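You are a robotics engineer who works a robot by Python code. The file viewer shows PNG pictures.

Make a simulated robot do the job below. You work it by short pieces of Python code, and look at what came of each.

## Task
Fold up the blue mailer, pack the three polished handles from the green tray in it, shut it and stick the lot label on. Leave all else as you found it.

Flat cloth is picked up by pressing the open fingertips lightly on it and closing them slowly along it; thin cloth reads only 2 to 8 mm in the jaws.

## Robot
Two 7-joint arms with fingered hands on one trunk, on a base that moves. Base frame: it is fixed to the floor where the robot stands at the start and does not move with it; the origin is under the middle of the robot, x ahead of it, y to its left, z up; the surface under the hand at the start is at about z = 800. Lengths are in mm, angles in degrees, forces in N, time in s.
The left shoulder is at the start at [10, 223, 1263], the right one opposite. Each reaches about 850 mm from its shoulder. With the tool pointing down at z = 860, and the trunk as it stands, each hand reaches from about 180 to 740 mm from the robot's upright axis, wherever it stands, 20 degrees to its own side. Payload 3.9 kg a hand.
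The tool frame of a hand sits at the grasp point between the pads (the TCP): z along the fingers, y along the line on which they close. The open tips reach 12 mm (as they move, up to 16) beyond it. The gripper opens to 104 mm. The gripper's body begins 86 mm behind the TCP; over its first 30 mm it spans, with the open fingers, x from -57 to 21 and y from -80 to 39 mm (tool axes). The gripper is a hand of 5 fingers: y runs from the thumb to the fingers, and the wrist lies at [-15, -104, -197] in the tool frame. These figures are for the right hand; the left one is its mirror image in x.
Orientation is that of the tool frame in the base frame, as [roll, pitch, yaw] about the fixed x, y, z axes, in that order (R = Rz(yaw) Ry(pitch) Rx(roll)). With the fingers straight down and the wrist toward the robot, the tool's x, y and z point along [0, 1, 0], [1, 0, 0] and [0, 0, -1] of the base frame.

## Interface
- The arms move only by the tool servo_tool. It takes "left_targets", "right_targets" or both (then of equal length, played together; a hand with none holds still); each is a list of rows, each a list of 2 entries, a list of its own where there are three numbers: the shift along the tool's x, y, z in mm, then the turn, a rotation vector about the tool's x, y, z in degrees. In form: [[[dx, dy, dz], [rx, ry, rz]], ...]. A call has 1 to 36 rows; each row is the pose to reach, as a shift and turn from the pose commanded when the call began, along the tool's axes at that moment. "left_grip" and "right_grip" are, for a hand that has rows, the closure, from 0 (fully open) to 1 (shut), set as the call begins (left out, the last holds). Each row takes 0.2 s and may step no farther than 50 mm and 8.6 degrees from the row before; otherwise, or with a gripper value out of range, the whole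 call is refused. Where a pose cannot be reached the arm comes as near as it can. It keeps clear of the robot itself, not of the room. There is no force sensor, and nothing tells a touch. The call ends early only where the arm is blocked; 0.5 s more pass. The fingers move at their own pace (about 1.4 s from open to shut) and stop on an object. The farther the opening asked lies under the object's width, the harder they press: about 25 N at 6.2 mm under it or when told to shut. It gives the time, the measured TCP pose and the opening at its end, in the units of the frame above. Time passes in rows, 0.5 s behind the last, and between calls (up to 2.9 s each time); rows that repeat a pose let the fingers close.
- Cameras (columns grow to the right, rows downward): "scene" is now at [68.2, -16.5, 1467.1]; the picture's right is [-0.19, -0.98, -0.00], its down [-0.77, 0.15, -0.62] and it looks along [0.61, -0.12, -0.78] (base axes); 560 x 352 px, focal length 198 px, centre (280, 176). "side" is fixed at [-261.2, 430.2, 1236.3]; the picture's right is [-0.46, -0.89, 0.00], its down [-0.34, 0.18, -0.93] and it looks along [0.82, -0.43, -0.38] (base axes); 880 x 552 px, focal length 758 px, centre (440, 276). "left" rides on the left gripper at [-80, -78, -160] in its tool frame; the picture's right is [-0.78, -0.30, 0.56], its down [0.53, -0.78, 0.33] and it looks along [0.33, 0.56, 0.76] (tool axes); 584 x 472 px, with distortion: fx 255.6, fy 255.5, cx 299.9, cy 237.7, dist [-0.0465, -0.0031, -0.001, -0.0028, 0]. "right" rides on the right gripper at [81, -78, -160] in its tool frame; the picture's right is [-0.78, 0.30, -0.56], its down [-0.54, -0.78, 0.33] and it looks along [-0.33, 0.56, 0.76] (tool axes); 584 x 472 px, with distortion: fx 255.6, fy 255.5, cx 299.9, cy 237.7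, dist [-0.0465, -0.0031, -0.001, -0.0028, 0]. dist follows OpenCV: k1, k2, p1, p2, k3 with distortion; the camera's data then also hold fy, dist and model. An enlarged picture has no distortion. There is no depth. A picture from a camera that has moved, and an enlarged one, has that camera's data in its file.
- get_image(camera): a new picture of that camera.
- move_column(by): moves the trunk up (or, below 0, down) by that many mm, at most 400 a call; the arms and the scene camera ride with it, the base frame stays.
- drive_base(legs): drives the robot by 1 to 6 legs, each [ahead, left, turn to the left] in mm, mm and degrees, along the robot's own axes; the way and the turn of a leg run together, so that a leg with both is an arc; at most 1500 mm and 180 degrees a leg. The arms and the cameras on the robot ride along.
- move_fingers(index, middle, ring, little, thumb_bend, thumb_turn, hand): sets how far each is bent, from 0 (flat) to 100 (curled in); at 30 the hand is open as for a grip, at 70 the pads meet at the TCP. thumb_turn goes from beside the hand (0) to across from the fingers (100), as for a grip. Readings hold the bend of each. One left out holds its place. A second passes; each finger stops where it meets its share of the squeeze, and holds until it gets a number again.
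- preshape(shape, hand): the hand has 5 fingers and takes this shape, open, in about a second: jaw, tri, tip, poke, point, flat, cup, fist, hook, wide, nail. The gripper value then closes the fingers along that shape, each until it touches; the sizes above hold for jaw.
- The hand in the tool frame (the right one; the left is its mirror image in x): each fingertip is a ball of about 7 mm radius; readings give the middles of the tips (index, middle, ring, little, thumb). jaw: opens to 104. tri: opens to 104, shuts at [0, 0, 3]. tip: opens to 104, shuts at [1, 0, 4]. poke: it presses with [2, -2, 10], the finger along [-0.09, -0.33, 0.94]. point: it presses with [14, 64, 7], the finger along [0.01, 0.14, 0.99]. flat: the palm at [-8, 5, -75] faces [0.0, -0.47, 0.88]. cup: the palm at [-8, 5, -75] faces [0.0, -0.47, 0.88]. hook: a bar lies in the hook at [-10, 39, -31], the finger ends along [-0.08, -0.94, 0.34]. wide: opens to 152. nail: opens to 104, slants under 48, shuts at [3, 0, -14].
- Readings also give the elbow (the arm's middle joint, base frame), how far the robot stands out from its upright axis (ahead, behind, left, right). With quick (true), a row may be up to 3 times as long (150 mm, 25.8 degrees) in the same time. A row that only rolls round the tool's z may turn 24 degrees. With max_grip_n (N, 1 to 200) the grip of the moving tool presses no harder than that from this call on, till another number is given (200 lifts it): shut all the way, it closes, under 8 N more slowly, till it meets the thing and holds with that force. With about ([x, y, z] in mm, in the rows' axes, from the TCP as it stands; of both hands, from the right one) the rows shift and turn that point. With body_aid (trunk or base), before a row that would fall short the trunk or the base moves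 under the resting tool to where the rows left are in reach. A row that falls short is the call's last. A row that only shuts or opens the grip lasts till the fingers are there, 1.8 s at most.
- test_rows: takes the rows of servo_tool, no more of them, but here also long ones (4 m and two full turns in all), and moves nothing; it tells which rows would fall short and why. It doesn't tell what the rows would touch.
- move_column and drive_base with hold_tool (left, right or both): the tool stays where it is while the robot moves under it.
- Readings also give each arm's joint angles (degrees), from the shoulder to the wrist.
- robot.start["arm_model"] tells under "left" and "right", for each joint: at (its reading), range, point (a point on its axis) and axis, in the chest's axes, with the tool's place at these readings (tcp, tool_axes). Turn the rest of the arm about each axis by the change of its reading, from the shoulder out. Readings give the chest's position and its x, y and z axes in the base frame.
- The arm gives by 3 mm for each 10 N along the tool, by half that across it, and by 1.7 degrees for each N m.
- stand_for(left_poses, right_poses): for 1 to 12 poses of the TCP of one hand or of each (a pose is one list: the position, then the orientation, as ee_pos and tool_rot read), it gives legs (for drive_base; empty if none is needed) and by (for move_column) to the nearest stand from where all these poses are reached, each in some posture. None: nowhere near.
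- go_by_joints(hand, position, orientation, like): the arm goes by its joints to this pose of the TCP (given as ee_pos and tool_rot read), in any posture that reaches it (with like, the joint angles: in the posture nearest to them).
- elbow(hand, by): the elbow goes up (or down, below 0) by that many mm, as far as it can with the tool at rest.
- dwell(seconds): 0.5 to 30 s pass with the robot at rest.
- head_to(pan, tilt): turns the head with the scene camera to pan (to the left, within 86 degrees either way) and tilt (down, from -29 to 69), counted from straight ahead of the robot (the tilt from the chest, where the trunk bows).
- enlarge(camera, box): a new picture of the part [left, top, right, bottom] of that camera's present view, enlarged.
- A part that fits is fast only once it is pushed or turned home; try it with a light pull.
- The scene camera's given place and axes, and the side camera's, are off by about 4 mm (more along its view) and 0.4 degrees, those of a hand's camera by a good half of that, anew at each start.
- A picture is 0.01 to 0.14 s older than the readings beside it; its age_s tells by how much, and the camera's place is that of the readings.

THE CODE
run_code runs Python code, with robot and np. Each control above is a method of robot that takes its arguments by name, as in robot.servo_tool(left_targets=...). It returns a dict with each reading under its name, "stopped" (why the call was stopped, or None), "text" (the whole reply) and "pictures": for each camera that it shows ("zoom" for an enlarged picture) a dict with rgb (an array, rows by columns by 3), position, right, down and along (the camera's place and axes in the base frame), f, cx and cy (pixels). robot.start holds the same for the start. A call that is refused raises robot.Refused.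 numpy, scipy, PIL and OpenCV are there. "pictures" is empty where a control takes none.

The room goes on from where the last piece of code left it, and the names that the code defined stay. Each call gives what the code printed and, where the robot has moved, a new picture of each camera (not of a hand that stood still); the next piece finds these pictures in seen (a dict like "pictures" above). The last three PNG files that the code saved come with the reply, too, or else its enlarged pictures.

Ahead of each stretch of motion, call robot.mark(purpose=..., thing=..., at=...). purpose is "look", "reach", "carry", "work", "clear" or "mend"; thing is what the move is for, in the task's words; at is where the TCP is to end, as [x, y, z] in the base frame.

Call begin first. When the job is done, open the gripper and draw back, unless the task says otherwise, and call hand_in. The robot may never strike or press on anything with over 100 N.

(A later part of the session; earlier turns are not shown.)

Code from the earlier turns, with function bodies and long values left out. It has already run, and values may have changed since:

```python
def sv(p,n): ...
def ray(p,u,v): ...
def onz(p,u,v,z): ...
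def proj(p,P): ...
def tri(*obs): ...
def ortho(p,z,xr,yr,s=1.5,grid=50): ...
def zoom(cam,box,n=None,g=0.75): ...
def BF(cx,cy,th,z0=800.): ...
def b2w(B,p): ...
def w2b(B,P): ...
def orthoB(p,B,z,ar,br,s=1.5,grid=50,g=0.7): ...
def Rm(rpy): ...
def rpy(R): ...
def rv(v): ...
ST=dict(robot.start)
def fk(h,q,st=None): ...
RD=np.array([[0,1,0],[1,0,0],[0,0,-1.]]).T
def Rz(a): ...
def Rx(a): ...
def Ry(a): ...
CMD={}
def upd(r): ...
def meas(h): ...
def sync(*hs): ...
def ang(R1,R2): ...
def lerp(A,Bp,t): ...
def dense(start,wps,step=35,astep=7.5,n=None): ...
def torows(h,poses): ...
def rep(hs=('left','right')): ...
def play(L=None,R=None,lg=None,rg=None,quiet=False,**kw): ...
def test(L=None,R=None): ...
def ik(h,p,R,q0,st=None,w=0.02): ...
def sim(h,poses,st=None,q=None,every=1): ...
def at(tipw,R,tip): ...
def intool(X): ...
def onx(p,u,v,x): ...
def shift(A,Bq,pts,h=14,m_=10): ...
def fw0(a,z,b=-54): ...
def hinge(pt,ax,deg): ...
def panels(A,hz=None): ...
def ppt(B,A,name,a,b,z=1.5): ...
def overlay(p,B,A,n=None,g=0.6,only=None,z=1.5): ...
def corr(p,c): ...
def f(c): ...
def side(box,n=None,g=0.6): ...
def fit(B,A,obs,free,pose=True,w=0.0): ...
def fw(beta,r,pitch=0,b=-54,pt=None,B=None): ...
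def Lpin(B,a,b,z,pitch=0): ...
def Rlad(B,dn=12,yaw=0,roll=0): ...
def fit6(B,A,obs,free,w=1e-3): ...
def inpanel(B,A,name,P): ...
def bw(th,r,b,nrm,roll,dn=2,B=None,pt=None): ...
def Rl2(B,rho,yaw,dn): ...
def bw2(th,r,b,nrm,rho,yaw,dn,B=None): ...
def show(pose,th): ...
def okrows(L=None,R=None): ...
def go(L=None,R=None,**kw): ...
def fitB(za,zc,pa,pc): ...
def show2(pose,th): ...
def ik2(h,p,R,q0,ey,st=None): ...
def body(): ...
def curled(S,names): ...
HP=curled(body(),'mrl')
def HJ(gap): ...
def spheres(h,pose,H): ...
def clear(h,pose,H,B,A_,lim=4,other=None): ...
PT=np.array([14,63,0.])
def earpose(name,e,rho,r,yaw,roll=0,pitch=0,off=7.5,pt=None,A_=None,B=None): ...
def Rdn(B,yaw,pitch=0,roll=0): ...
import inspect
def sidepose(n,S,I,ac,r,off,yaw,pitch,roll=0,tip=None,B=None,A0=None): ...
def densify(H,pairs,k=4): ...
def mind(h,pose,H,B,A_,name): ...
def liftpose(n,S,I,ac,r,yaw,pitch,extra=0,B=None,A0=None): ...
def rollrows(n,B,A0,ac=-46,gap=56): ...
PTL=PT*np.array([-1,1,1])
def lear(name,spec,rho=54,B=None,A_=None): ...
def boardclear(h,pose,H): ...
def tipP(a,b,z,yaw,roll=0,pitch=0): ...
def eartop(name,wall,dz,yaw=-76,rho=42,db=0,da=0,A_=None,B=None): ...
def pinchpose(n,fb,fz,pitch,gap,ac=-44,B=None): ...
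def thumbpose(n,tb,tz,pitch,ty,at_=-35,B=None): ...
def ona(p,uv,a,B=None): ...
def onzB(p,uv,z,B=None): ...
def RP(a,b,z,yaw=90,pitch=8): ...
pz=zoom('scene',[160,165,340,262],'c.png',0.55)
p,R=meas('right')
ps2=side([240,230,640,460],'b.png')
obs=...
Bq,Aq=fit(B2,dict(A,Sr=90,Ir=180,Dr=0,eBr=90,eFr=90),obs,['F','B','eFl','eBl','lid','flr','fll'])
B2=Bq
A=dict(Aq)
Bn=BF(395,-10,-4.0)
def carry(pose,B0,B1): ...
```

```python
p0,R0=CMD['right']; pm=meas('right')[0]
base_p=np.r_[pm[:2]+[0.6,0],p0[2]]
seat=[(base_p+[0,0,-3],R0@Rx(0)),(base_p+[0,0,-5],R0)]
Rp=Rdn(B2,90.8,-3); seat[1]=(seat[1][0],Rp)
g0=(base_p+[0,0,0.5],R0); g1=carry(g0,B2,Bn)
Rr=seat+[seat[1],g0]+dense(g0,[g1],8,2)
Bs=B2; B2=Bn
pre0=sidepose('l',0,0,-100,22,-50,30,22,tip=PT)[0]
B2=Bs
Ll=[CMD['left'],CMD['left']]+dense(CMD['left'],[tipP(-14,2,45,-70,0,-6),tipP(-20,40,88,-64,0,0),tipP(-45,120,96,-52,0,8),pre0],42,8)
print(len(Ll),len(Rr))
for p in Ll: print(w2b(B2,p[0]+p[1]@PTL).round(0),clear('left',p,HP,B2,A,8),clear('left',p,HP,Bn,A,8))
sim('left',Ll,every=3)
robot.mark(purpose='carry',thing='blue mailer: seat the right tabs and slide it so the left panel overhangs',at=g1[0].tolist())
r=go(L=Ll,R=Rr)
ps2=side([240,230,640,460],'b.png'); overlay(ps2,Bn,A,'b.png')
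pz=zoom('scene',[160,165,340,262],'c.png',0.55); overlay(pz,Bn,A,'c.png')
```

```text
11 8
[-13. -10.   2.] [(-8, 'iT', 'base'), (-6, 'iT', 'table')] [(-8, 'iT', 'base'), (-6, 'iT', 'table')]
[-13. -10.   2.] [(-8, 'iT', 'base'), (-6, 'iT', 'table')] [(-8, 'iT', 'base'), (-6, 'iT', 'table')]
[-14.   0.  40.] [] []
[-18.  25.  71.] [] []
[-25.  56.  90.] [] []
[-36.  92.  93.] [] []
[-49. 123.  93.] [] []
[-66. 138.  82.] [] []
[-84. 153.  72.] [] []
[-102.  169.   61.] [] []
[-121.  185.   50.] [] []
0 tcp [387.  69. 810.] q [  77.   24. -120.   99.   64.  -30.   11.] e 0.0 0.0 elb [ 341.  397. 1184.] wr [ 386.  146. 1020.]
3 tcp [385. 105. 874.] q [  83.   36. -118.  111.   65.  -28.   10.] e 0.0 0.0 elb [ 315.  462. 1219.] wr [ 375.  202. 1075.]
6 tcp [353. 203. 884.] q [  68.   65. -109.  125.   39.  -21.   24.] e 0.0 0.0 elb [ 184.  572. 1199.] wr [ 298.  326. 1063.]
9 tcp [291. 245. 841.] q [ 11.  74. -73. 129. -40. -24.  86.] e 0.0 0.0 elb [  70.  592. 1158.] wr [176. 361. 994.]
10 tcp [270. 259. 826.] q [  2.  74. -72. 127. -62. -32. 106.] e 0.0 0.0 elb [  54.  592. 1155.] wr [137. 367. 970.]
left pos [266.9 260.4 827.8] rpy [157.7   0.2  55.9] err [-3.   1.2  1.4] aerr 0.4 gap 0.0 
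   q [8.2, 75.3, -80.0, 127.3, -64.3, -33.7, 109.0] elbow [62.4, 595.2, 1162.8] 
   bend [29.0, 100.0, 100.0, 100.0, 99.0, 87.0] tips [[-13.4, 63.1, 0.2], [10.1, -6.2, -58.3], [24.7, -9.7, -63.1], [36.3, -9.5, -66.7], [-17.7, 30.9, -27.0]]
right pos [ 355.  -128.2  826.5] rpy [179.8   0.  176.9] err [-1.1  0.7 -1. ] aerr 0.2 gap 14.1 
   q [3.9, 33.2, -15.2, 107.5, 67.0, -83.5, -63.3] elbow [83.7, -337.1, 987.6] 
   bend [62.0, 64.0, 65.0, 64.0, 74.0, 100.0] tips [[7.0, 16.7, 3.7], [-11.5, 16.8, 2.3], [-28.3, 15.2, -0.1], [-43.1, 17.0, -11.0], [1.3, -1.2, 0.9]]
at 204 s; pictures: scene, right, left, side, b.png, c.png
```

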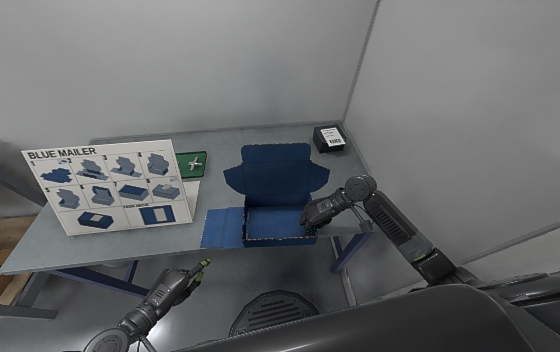

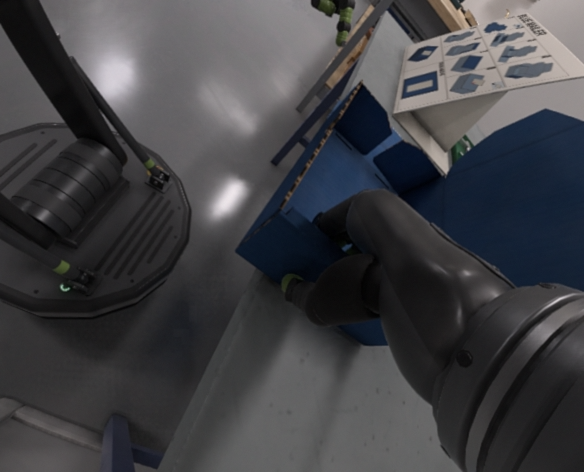

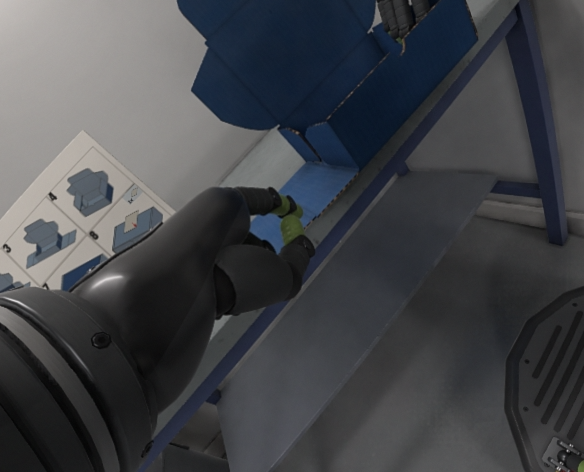

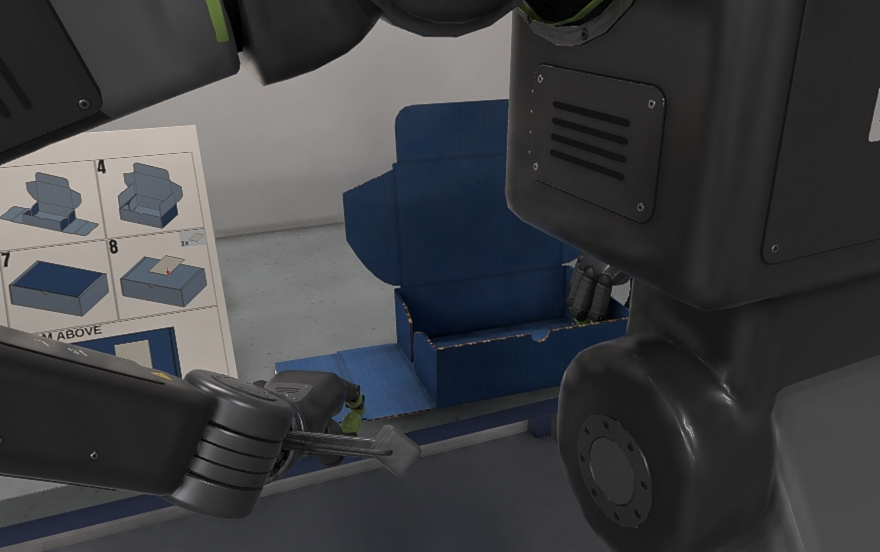

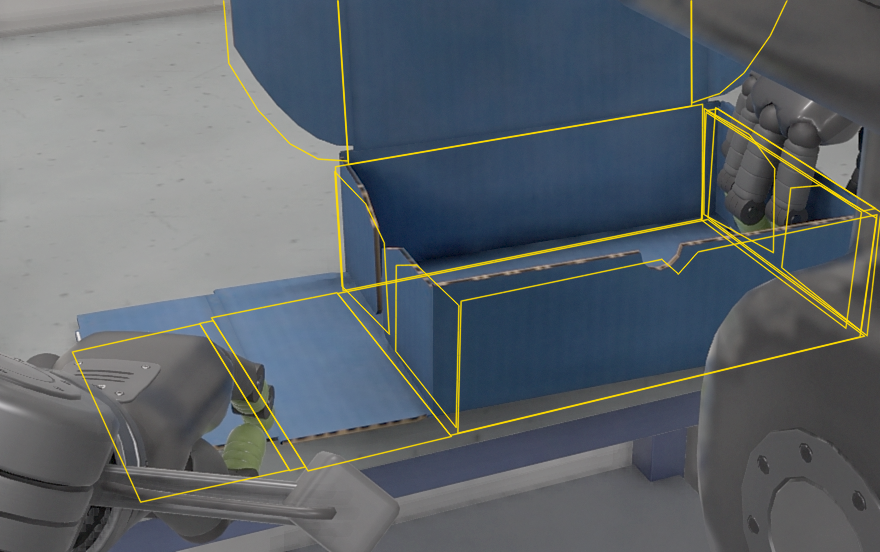

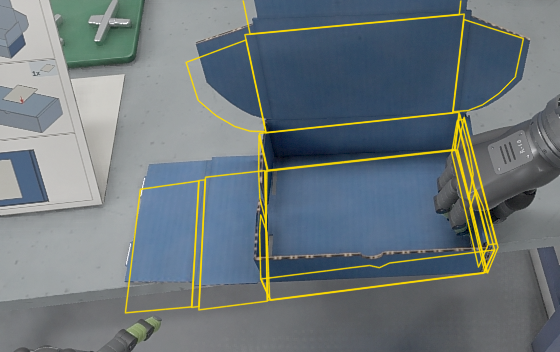

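```python
ps2=side([240,230,640,460],'b.png'); pz=zoom('scene',[160,165,340,262],'c.png',0.55)
obs=[(ps2,'F',(-148,114.5,1.5),np.array([436,284.])),(ps2,'Sl',(-77.5,118,1.5),np.array([425,418.])),(ps2,'Sl',(77.5,118,1.5),np.array([341,273.])),(ps2,'F',(-148,10,1.5),np.array([640,253.])),(ps2,'F',(-148,-10,1.5),np.array([681,245.])),(ps2,'Il',(71,264.5,1.5),np.array([77,317.])),(ps2,'Sl',(77.5,189,1.5),np.array([214,291.])),(ps2,'Sl',(-77.5,189,1.5),np.array([280,443.])),(ps2,'B',(148,114.5,1.5),np.array([340,155.])),
(pz,'F',(-148,114.5,1.5),np.array([255,258.])),(pz,'F',(-148,-114.5,1.5),np.array([488,247.])),(pz,'Il',(-71,264.5,1.5),np.array([125,281.])),(pz,'Il',(71,264.5,1.5),np.array([149,164.])),(pz,'Sl',(-77.5,189,1.5),np.array([200,283.]))]
Bq,Aq=fit6(Bn,A,obs,['F','B'])
for b in(-118,118,232): 
    P=b2w(Bq,[-72,b,0]); print(b,P.round(1),'overhang',round(353+0.077*P[1]-P[0],1))
```

```text
B [407.4 -12.8 799.5] -8.51 pitch/roll [-0.5  0.2] {'F': 88.1, 'B': 89.8, 'eBr': 90.0, 'lid': -0.5, 'flr': 12.5, 'eFr': 90.0, 'Sr': 90.0, 'Ir': 180.0, 'Dr': 0.0, 'eBl': 89.2, 'eFl': 89.1, 'tuck': 0.4, 'fll': 1.0} res mm [-0.6, -0.0, 0.3, -0.8, -1.8, -0.3, 0.1, -0.7, -1.6, 0.4, -1.2, 0.8, -0.7, 0.2, 0.6, -0.2, 1.0, -0.7, 2.2, 0.1, 1.1, 0.8, 2.2, 0.2, 1.6, -0.6, -3.6, 1.2]
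-118 [ 318.7 -118.9  798.5] overhang 25.1
118 [353.7 114.5 799.2] overhang 8.2
232 [370.5 227.3 799.5] overhang -0.0
at 204 s; pictures: b.png, c.png
```

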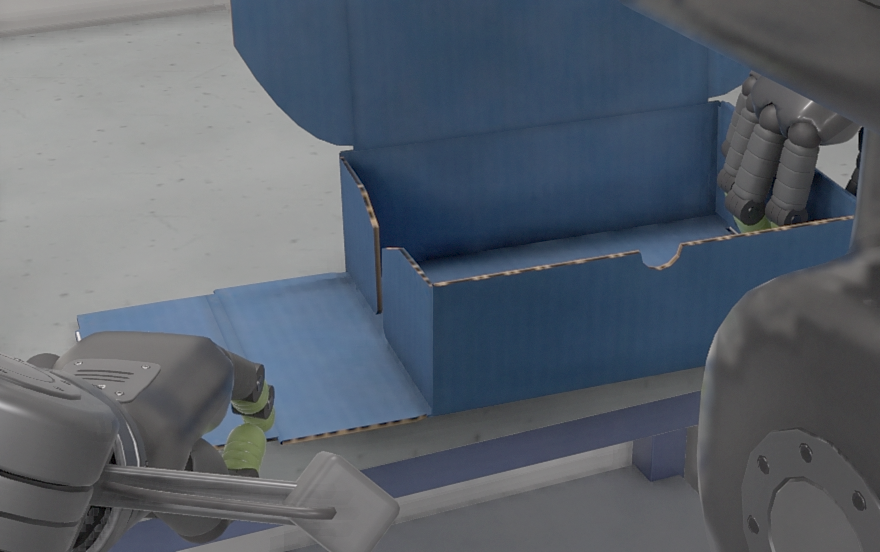

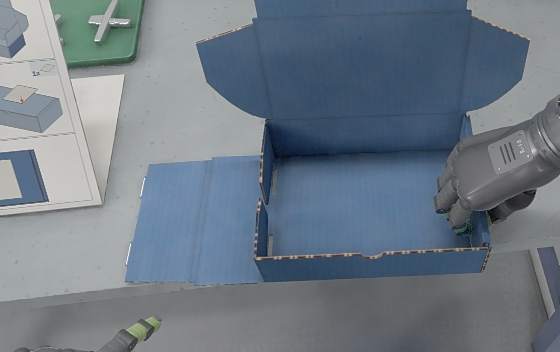

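```python
B2=BF(407.4,-12.8,-8.5); A.update(F=88,B=88)
p0,R0=CMD['right']; piv=p0+R0@np.array([-8,8,0.])
def turn(d,dx): return (piv+Rz(d)@(p0-piv)+[dx,0,0],Rz(d)@R0)
Rr=[turn(2,-0.5),turn(4,-1.5),turn(6,-2.5),turn(8,-3.5)]
sim('right',Rr,every=3)
robot.mark(purpose='carry',thing='blue mailer: turn it so the left panel overhangs',at=Rr[-1][0].tolist())
r=go(R=Rr)
pz=zoom('scene',[160,165,340,262],'c.png',0.55); overlay(pz,Bn,A,'c.png')
```

```text
0 tcp [ 356. -129.  828.] q [  5.  33. -16. 106.  68. -84. -65.] e 0.0 0.0 elb [  86. -337.  989.] wr [ 369. -234. 1025.]
3 tcp [ 354. -130.  828.] q [  7.  34. -17. 105.  70. -87. -70.] e 0.0 0.0 elb [  96. -339.  992.] wr [ 378. -233. 1025.]
right pos [ 353.  -129.9  827.9] rpy [ 180.     0.  -175.3] err [-0.8  0.1  0.4] aerr 0.1 gap 14.0 
   q [6.9, 33.9, -17.7, 105.1, 69.9, -86.7, -69.6] elbow [95.0, -342.5, 990.8] 
   bend [62.0, 65.0, 65.0, 64.0, 74.0, 100.0] tips [[7.2, 18.1, 3.3], [-10.3, 16.5, 2.1], [-26.5, 14.1, -0.2], [-43.1, 17.0, -11.0], [1.3, -1.2, 0.9]]
at 205 s; pictures: scene, right, side, c.png
```

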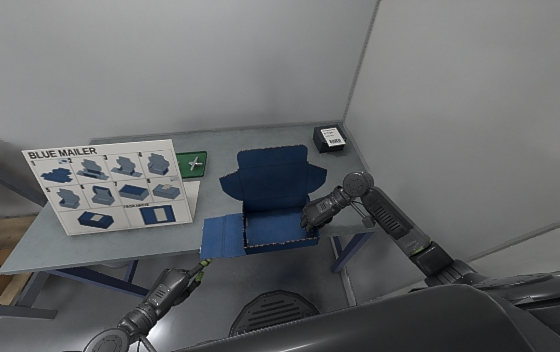

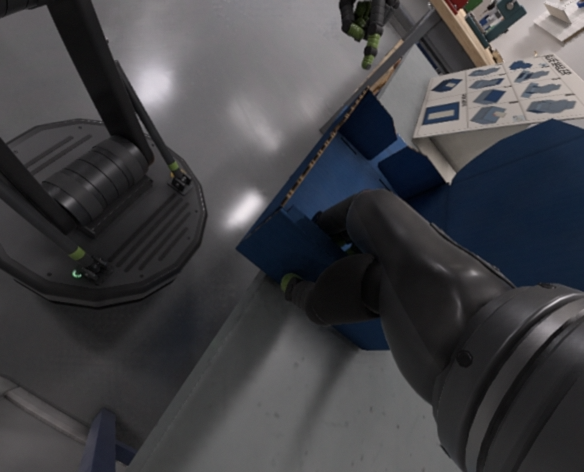

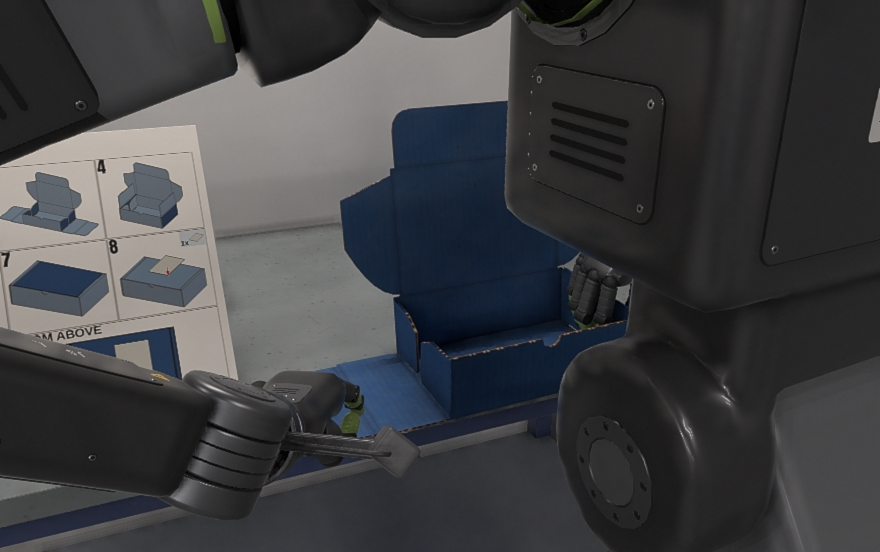

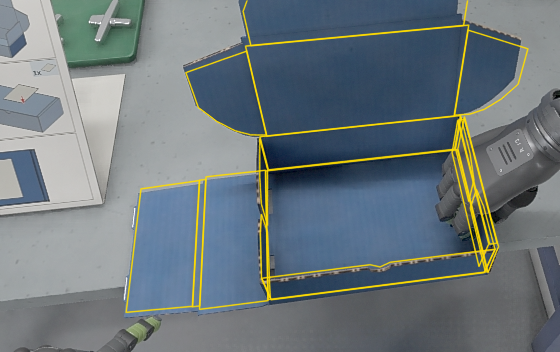

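```python
robot.mark(purpose='clear',thing='right side wall of the blue mailer',at=CMD['right'][0].tolist())
r=go(R=[CMD['right']]*3,rg=0.66)
pr=zoom('right',[225,180,345,290],'a.png',0.38)
ps=side([520,260,640,360],'b.png',0.5)
pz=zoom('scene',[280,195,340,255],'c.png',0.5)
```

```text
right pos [ 353.2 -129.7  828.3] rpy [ 179.9    0.  -175.2] err [-0.6  0.3  0.8] aerr 0.1 gap 34.4 
   q [7.0, 33.9, -17.7, 105.1, 69.9, -86.7, -69.6] elbow [95.0, -342.5, 990.8] 
   bend [55.0, 56.0, 57.0, 57.0, 57.0, 100.0] tips [[6.3, 26.1, 3.5], [-11.0, 24.8, 3.3], [-26.8, 25.1, 0.2], [-42.3, 27.2, -11.9], [0.1, -26.1, 2.9]]
at 207 s; pictures: scene, right, side, a.png, b.png, c.png
```

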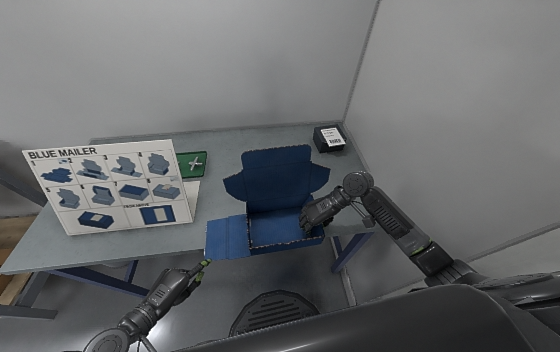

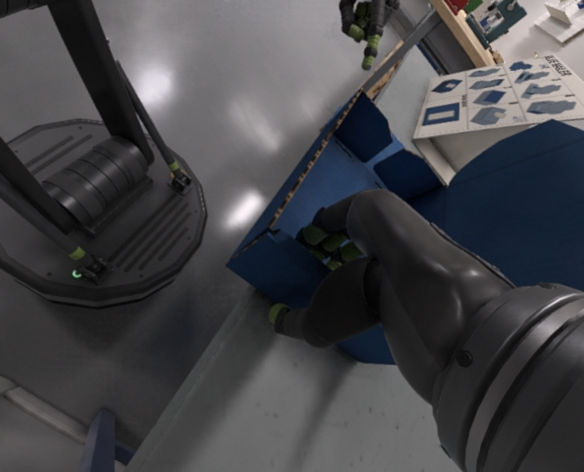

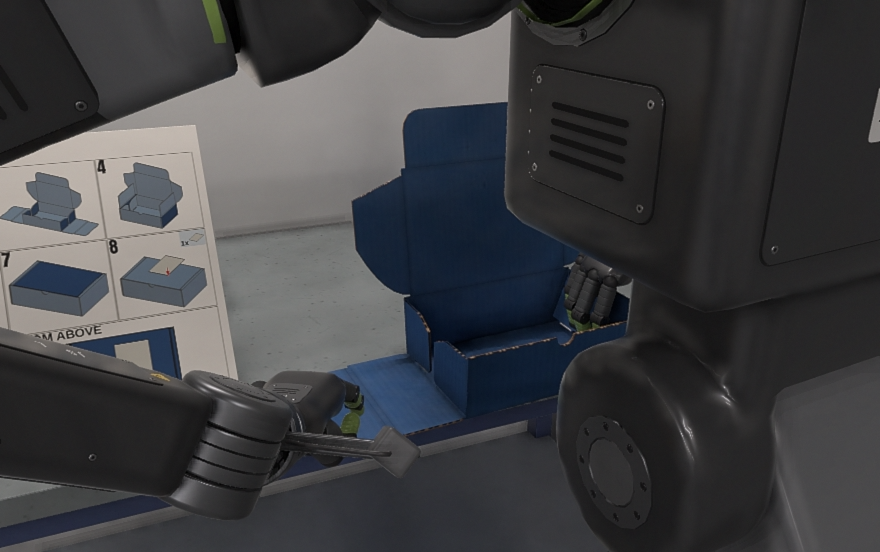

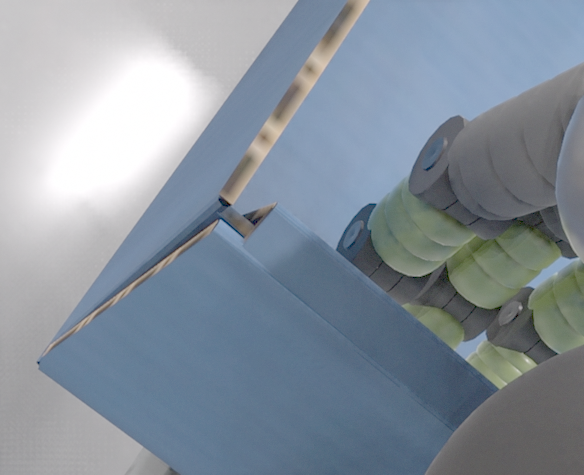

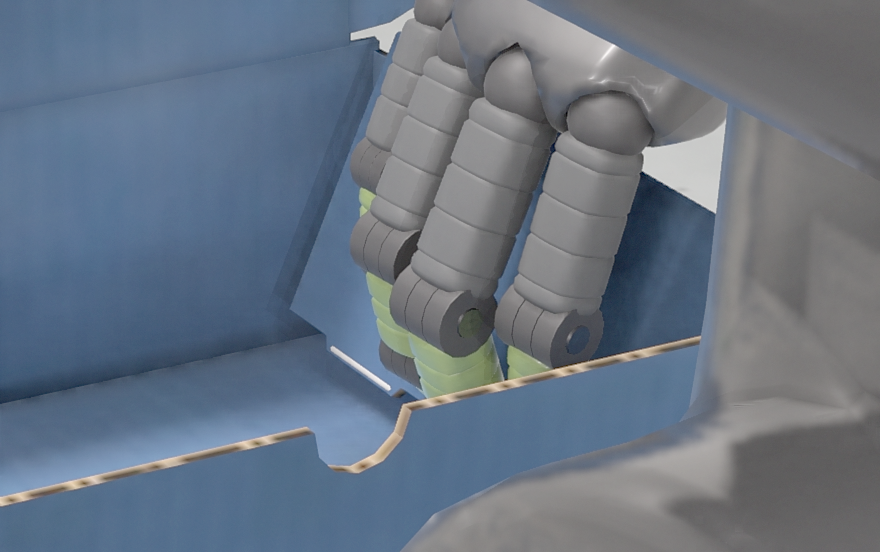

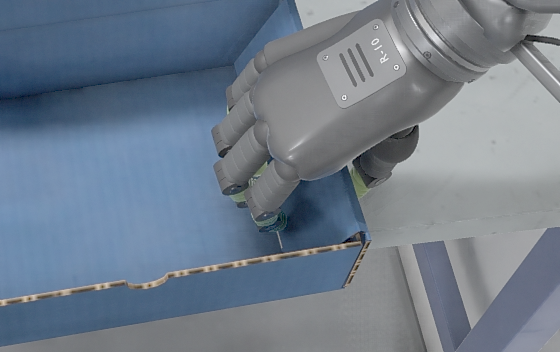

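```python
pz=zoom('scene',[160,165,340,262],'c.png',0.55)
Bc=BF(395,-14,-1.0)   # expected after closing and easing the right end back
pr_=CMD['right']; Rr=[pr_,pr_]+dense(pr_,[(pr_[0]+[20,0,0],Rz(-2)@pr_[1])],5,3)
Hr=HJ(12)
for yaw in(-30,-40,-50):
    for pitch in(-8,5):
        P=at(b2w(Bc,[-60,-112,83]),Rdn(Bc,yaw,pitch),PTL)
        print(yaw,pitch,clear('left',P,HP,Bc,A,4,('right',Rr[-1],Hr)))
        q,e,ea,pts=ik('left',P[0],P[1],[60,60,-110,125,30,-30,30]); print('   ',q.round(0),round(e,1),pts[3].round(0),pts[5].round(0))
print(w2b(Bc,Rr[-1][0]))
```

```text
-30 -8 [(0, 'iT', 'Tr'), (2, 'iT', 'Ir'), (4, 'iT', 'Sr'), (10, 'iP', 'other pa2')]
    [ 55.  -0. -95. 109.  28. -90.  76.] 0.0 [ 310.  262. 1074.] [ 229.  -29. 1102.]
-30 5 [(0, 'iT', 'Tr'), (2, 'iT', 'Ir'), (4, 'iT', 'Sr'), (17, 'iD', 'other pa2')]
    [ 43.   4. -95. 113.   3. -89.  72.] 0.0 [ 263.  285. 1020.] [ 190.   -5. 1065.]
-40 -8 [(0, 'iT', 'Tr'), (2, 'iT', 'Ir'), (4, 'iT', 'Sr'), (9, 'iP', 'other pa2')]
    [ 59.   3. -96. 110.  32. -82.  68.] 0.0 [ 323.  281. 1093.] [ 248.  -12. 1102.]
-40 5 [(0, 'iT', 'Tr'), (2, 'iT', 'Ir'), (4, 'iT', 'Sr'), (16, 'iD', 'other pa2')]
    [ 47.   8. -95. 115.   9. -79.  65.] 0.0 [ 279.  312. 1037.] [ 213.   18. 1065.]
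-50 -8 [(0, 'iT', 'Tr'), (2, 'iT', 'Ir'), (4, 'iT', 'Sr'), (9, 'iP', 'other pa2')]
    [ 63.   6. -98. 109.  37. -74.  58.] 0.0 [ 334.  297. 1112.] [2.690e+02 1.000e+00 1.102e+03]
-50 5 [(0, 'iT', 'Tr'), (2, 'iT', 'Ir'), (4, 'iT', 'Sr'), (15, 'iP', 'other pa2')]
    [ 51.  12. -96. 115.  16. -69.  58.] 0.0 [ 295.  334. 1058.] [ 240.   36. 1065.]
[ -19.21503107 -116.33504349   27.5       ]
at 207 s; pictures: c.png
```

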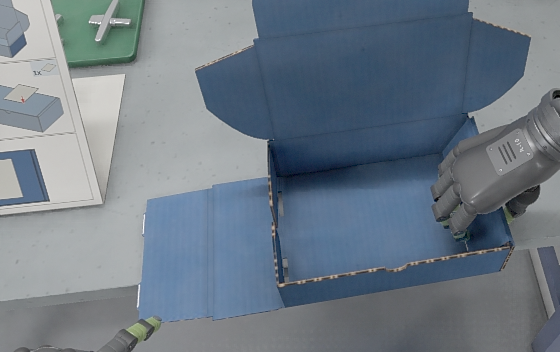

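```python
Bc=BF(404,-14,0.5); Bs=B2; B2=Bc
hov=tipP(-70,-98,104,-48,0,5)
Ll=dense(CMD['left'],[tipP(-98,170,92,-32,0,18),tipP(-90,70,110,-38,0,12),hov],40,8)
Rr=[pr_]*5+dense(pr_,[(pr_[0]+[20,0,0],Rz(-3)@pr_[1])],5,3)
for p in Ll: print(w2b(B2,p[0]+p[1]@PTL).round(0),clear('left',p,HP,B2,A,10,('right',pr_,Hr)))
sim('left',Ll,every=2)
robot.mark(purpose='mend',thing='right inner wall of the blue mailer, tabs into slots',at=hov[0].tolist())
r=go(L=Ll,R=Rr+[Rr[-1]]*2,rg=1.0,max_grip_n=20)
pz=zoom('scene',[180,165,350,262],'c.png',0.55)
pr=zoom('right',[225,160,345,270],'a.png',0.38)
pl=zoom('left',[200,120,400,300],'b.png',0.45)
```

```text
[-95. 200.  71.] []
[-98. 171.  91.] []
[-95. 133.  99.] []
[-92.  95. 105.] []
[-88.  57. 110.] []
[-84.  18. 108.] []
[-79. -21. 107.] []
[-74. -60. 105.] [(12, 'iT', 'other iM')]
[-70. -98. 104.] [(-7, 'iD', 'other pa2')]
0 tcp [265. 229. 849.] q [ 13.  72. -83. 134. -46. -40.  91.] e 0.0 0.0 elb [  72.  590. 1144.] wr [134. 332. 998.]
2 tcp [265. 164. 881.] q [ 22.  60. -86. 142. -23. -56.  69.] e 0.0 0.0 elb [ 111.  558. 1093.] wr [ 145.  262. 1043.]
4 tcp [275.  91. 897.] q [ 31.  43. -87. 141.  -6. -70.  58.] e 0.0 0.0 elb [ 174.  493. 1044.] wr [ 174.  190. 1070.]
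6 tcp [289.  17. 898.] q [ 37.  27. -86. 131.   4. -76.  54.] e 0.0 0.0 elb [ 224.  414. 1021.] wr [ 203.  117. 1078.]
8 tcp [303. -57. 899.] q [ 41.  13. -85. 119.  12. -77.  49.] e 0.0 0.0 elb [ 257.  337. 1020.] wr [ 232.   43. 1086.]
left pos [302.3 -56.2 899.3] rpy [174.7  -0.2  42.7] err [-0.5  0.7  0.8] aerr 0.4 gap 0.0 
   q [38.1, 13.3, -82.7, 120.5, 10.7, -78.4, 46.7] elbow [247.7, 337.7, 1010.5] 
   bend [29.0, 100.0, 100.0, 100.0, 99.0, 87.0] tips [[-13.4, 63.1, 0.2], [10.1, -6.2, -58.3], [24.7, -9.7, -63.1], [36.3, -9.5, -66.7], [-17.7, 30.9, -27.0]]
right pos [ 373.9 -131.   828.3] rpy [ 1.798e+02 -1.000e-01 -1.780e+02] err [ 0.1 -1.   0.8] aerr 0.3 gap 10.4 
   q [9.4, 32.6, -17.9, 102.4, 69.0, -86.1, -68.0] elbow [110.7, -337.1, 987.7] 
   bend [66.0, 67.0, 68.0, 70.0, 68.0, 100.0] tips [[4.8, 12.9, 3.0], [-11.3, 11.1, 3.0], [-27.0, 10.1, -0.7], [-41.7, 10.7, -11.9], [1.2, -6.5, 1.1]]
at 211 s; pictures: scene, right, left, side, c.png, a.png, b.png
```

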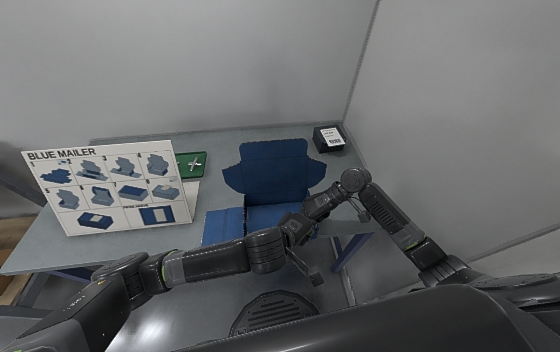

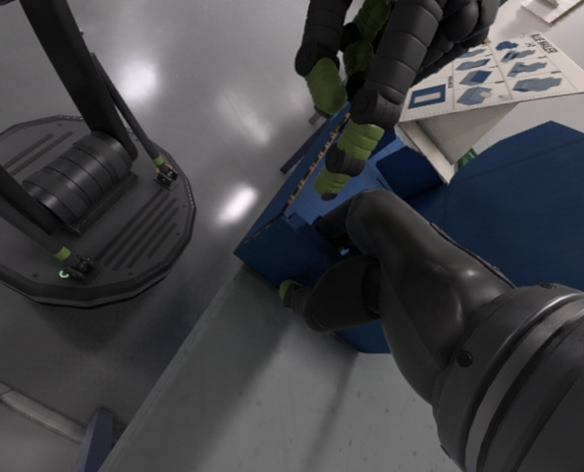

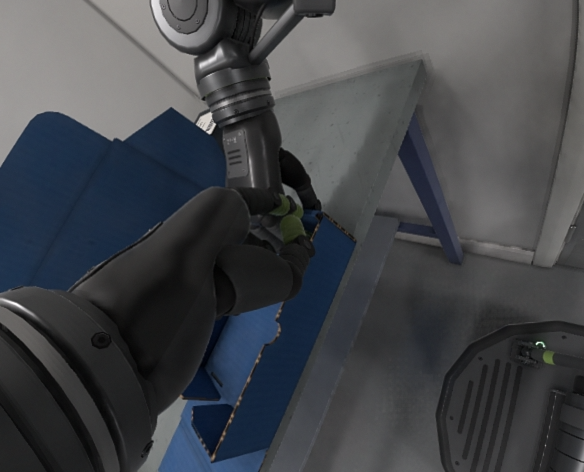

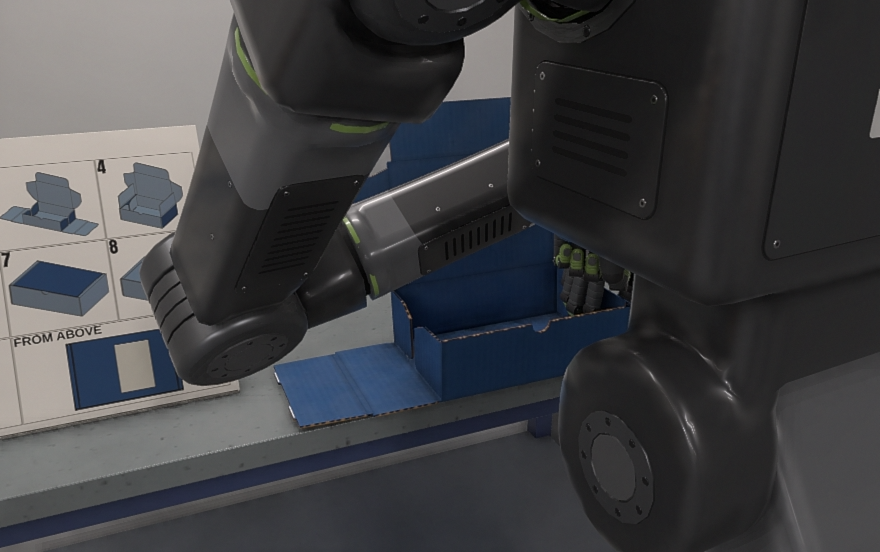

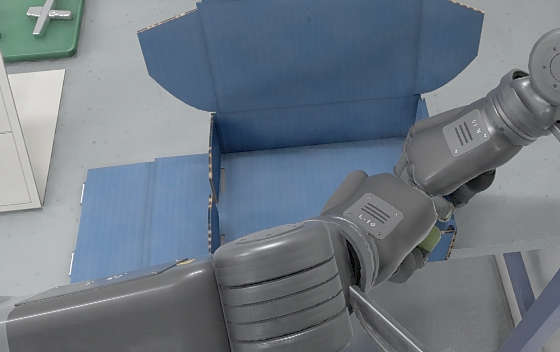

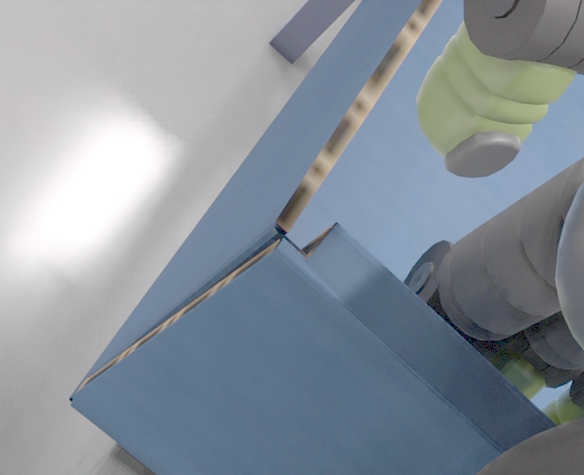

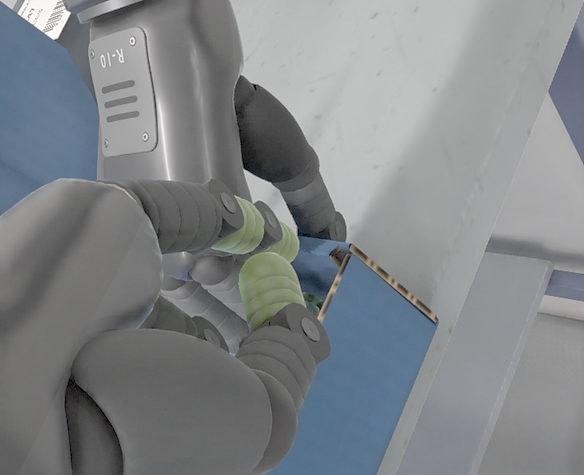

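```python
p,R=meas('left'); tw=p+R@np.array(ST['left_fingertips'][0]); print(tw,proj(pr,tw),proj(pl,tw))
Pi=tri([(pr,337,223),(pl,333,250)]) if False else None
for nm,uv,z in[('inner corner',(337,223),875),('inner far',(550,422),875),('outer c',(303,255),873),('outer far',(500,450),873),('Fcorner',(281,229),873.5),('bottom',(72,402),801.5)]:
    print(nm,onz(pr,*uv,z).round(1))
print(onz(pl,351,245,873.5).round(1),onz(pl,437,322,801.5).round(1))
pR,RR_=meas('right'); print([(pR+RR_@t).round(1).tolist() for t in ST['right_fingertips']])
```

```text
[ 335.05921844 -111.48903914  904.8826301 ] [478.34545394 116.23475297] [277.23610367 248.98070208]
inner corner [ 334.5 -112.6  875. ]
inner far [ 378.1 -118.3  875. ]
outer c [ 332.7 -119.2  873. ]
outer far [ 372.3 -126.4  873. ]
Fcorner [ 328.1 -118.2  873.5]
bottom [ 327.1 -122.2  801.5]
[ 331.9 -129.8  873.5] [ 330.3 -129.3  801.5]
[[368.6, -118.3, 825.4], [384.8, -119.5, 825.3], [400.5, -120.0, 829.0], [415.2, -118.9, 840.2], [372.9, -137.5, 827.2]]
at 211 s; pictures: none, as the robot has not moved
```

```python
print(tri((pr,72,402),(pl,437,322)),tri((pr,281,240),(pl,351,245)),tri((pr,337,223),(pl,331,254)))
pl2=zoom('left',[290,185,360,245],'b.png',0.42)
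ps2=side([260,270,640,440],'c.png')
```

```text
(array([ 325.6, -126.4,  809.8]), [0.2, 0.2]) (array([ 326.2, -126.1,  880.9]), [0.6, 0.6]) (array([ 331.1, -120.7,  883.9]), [0.5, 0.5])
at 211 s; pictures: b.png, c.png
```

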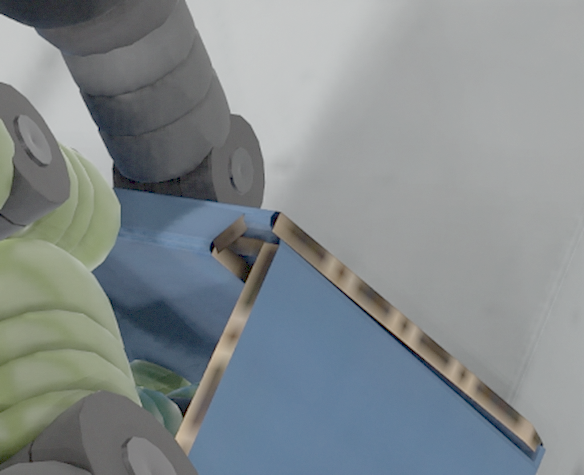

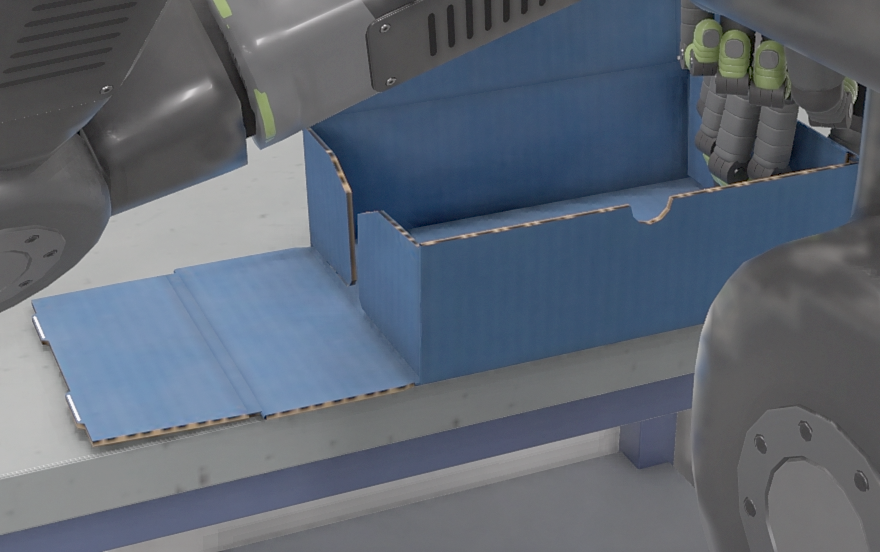

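```python
Rl=Rz(-42)@Ry(9)@RD
print(rpy(Rl),rpy(Rdn(BF(0,0,0),-42,-9)))
def tipW(x,y,z,R=None): return at([x,y,z],Rl if R is None else R,PTL)
Lp=[tipW(335,-118,902,Rdn(BF(0,0,0),-45,-2)),tipW(338,-123,897),tipW(339.5,-123.5,890),tipW(340,-124,882),tipW(340,-124.5,876),tipW(340,-124.5,871),tipW(340,-124.5,871)]
pr_=CMD['right']
Rr=[pr_,pr_]+[(pr_[0]+[0,0,-d],pr_[1]) for d in(4,8,9)]
for p,q in zip(Lp,Rr+[Rr[-1]]*2): print(clear('left',p,HP,Bc,A,-99,('right',q,Hr)))
sim('left',Lp,every=3)
robot.mark(purpose='work',thing='right inner wall of the blue mailer, tabs into slots',at=Lp[-1][0].tolist())
r=go(L=Lp,R=Rr)
pr=zoom('right',[225,160,345,270],'a.png',0.38)
pl2=zoom('left',[270,170,360,250],'b.png',0.42)
```

```text
[-171.    0.   48.] [-171.    0.   48.]
[(8, 'iD', 'other pa2')]
[(4, 'iD', 'other pa2')]
[(3, 'iD', 'other pa2')]
[(4, 'iD', 'other pa2')]
[(3, 'iP', 'other pa2')]
[(2, 'iP', 'other pa2')]
[(2, 'iP', 'other pa2')]
0 tcp [300. -64. 904.] q [ 40.   8. -80. 116.  17. -86.  47.] e 0.0 0.0 elb [ 256.  305. 1016.] wr [ 242.   16. 1105.]
3 tcp [303. -72. 892.] q [ 41.   3. -79. 109.  22. -91.  47.] e 0.0 0.0 elb [ 259.  278. 1017.] wr [ 259.  -12. 1103.]
6 tcp [303. -72. 881.] q [ 40.   3. -80. 108.  21. -89.  47.] e 0.0 0.0 elb [ 256.  280. 1015.] wr [ 259.  -13. 1092.]
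left pos [302.1 -73.4 887.5] rpy [-172.3    0.    47.9] err [-1.  -0.9  6.6] aerr 1.3 gap 0.0 
   q [39.6, 3.5, -79.5, 109.7, 20.0, -89.3, 47.1] elbow [259.9, 279.9, 1013.4] 
   bend [27.0, 100.0, 100.0, 100.0, 99.0, 87.0] tips [[-14.8, 63.1, -0.9], [10.1, -6.2, -58.3], [24.7, -9.7, -63.1], [36.3, -9.5, -66.7], [-17.7, 30.9, -27.0]]
right pos [ 373.9 -129.9  823.1] rpy [ 179.7    0.2 -178.2] err [0.1 0.1 4.6] aerr 0.4 gap 10.0 
   q [9.2, 32.4, -18.1, 101.6, 68.8, -85.2, -69.1] elbow [107.7, -335.6, 993.2] 
   bend [67.0, 68.0, 69.0, 70.0, 68.0, 100.0] tips [[4.8, 12.9, 3.0], [-12.2, 10.8, 3.0], [-27.1, 9.5, -0.4], [-41.7, 10.7, -11.9], [1.2, -7.0, 0.6]]
at 212 s; pictures: scene, right, left, side, a.png, b.png
```

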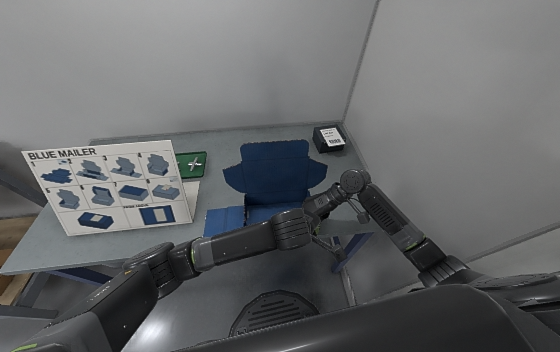

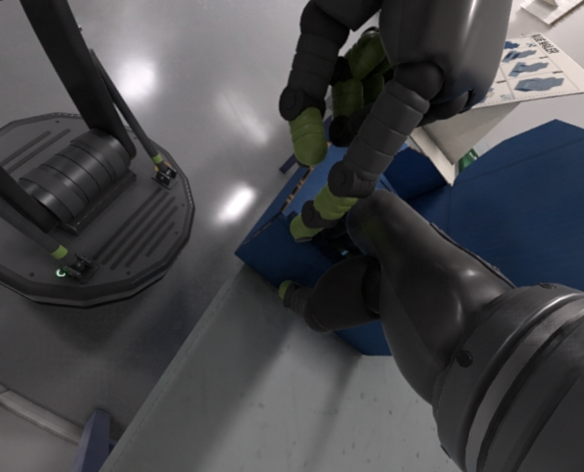

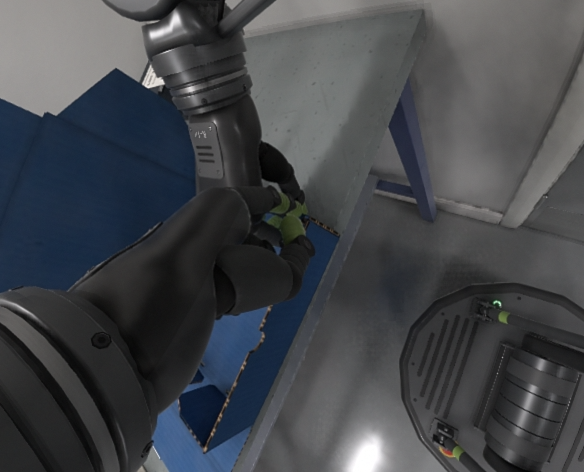

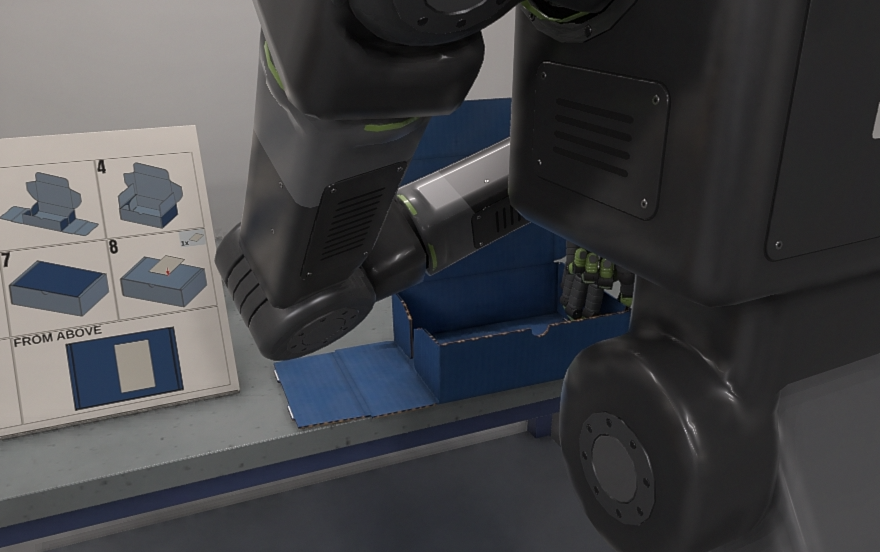

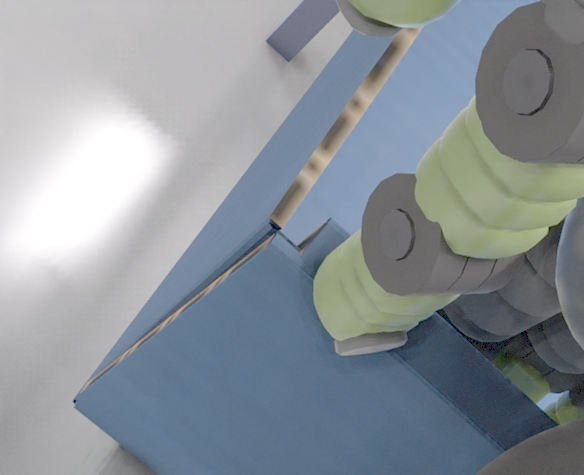

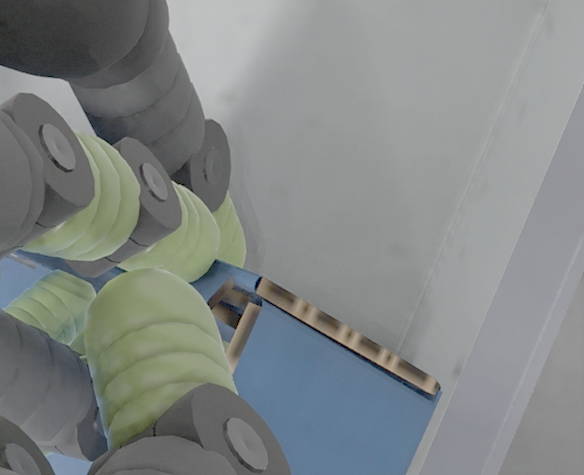

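```python
print('crest',tri((pr,329,218),(pl2,209,305)),'outer',tri((pr,274,233),(pl2,261,287)),'bottom',tri((pr,76,403),(pl2,440,393)),'ball',tri((pr,360,296),(pl2,177,242)))
p,R=meas('left'); print(p+R@np.array(ST['left_fingertips'][0]))
for uv in[(329,218),(550,420)]: print(onz(pr,*uv,879))
```

```text
crest (array([ 329. , -120. ,  880.3]), [0.3, 0.3]) outer (array([ 324.2, -124.8,  877. ]), [0.1, 0.1]) bottom (array([ 325.6, -125.6,  807.8]), [0.1, 0.1]) ball (array([ 337.1, -127.6,  881.2]), [0.6, 0.6])
[ 338.66368002 -126.38456122  879.93735658]
[ 329.12667176 -119.06120998  879.        ]
[ 370.58050217 -123.53078142  879.        ]
at 212 s; pictures: none, as the robot has not moved
```

```python
Lp=[tipW(340,-124.5,882),tipW(340,-122,888),tipW(340,-120,887),tipW(340,-120,880),tipW(340,-120,874),tipW(340,-120,869),tipW(340,-120,869)]
r=go(L=Lp); rep(['right'])
pr=zoom('right',[225,160,345,270],'a.png',0.38)
pl2=zoom('left',[270,170,360,250],'b.png',0.42)
p,R=meas('left'); print(p+R@np.array(ST['left_fingertips'][0]))
ps=side([520,260,640,360],'c.png',0.5)
```

```text
left pos [300.6 -69.6 888.2] rpy [-173.4    0.5   47.8] err [-2.5 -1.6  9.3] aerr 2.5 gap 0.0 
   q [39.0, 4.7, -79.4, 111.2, 19.1, -88.6, 47.1] elbow [255.1, 287.9, 1011.5] 
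   bend [28.0, 100.0, 100.0, 100.0, 99.0, 87.0] tips [[-14.9, 64.6, -1.4], [10.1, -6.2, -58.3], [24.7, -9.7, -63.1], [36.3, -9.5, -66.7], [-17.7, 30.9, -27.0]]
right pos [ 374.7 -130.5  822.2] rpy [ 179.8    0.3 -178.2] err [ 0.9 -0.5  3.7] aerr 0.4 gap 10.1 
   q [9.2, 32.4, -18.0, 101.5, 68.8, -85.2, -69.1] elbow [107.9, -334.5, 989.3] 
   bend [67.0, 69.0, 70.0, 70.0, 68.0, 100.0] tips [[5.5, 12.5, 2.4], [-11.3, 9.6, 2.5], [-27.1, 9.5, -0.4], [-41.7, 10.7, -11.9], [-0.5, -8.1, 2.4]]
[ 338.21440148 -123.89023875  882.29603709]
at 214 s; pictures: scene, left, side, a.png, b.png, c.png
```

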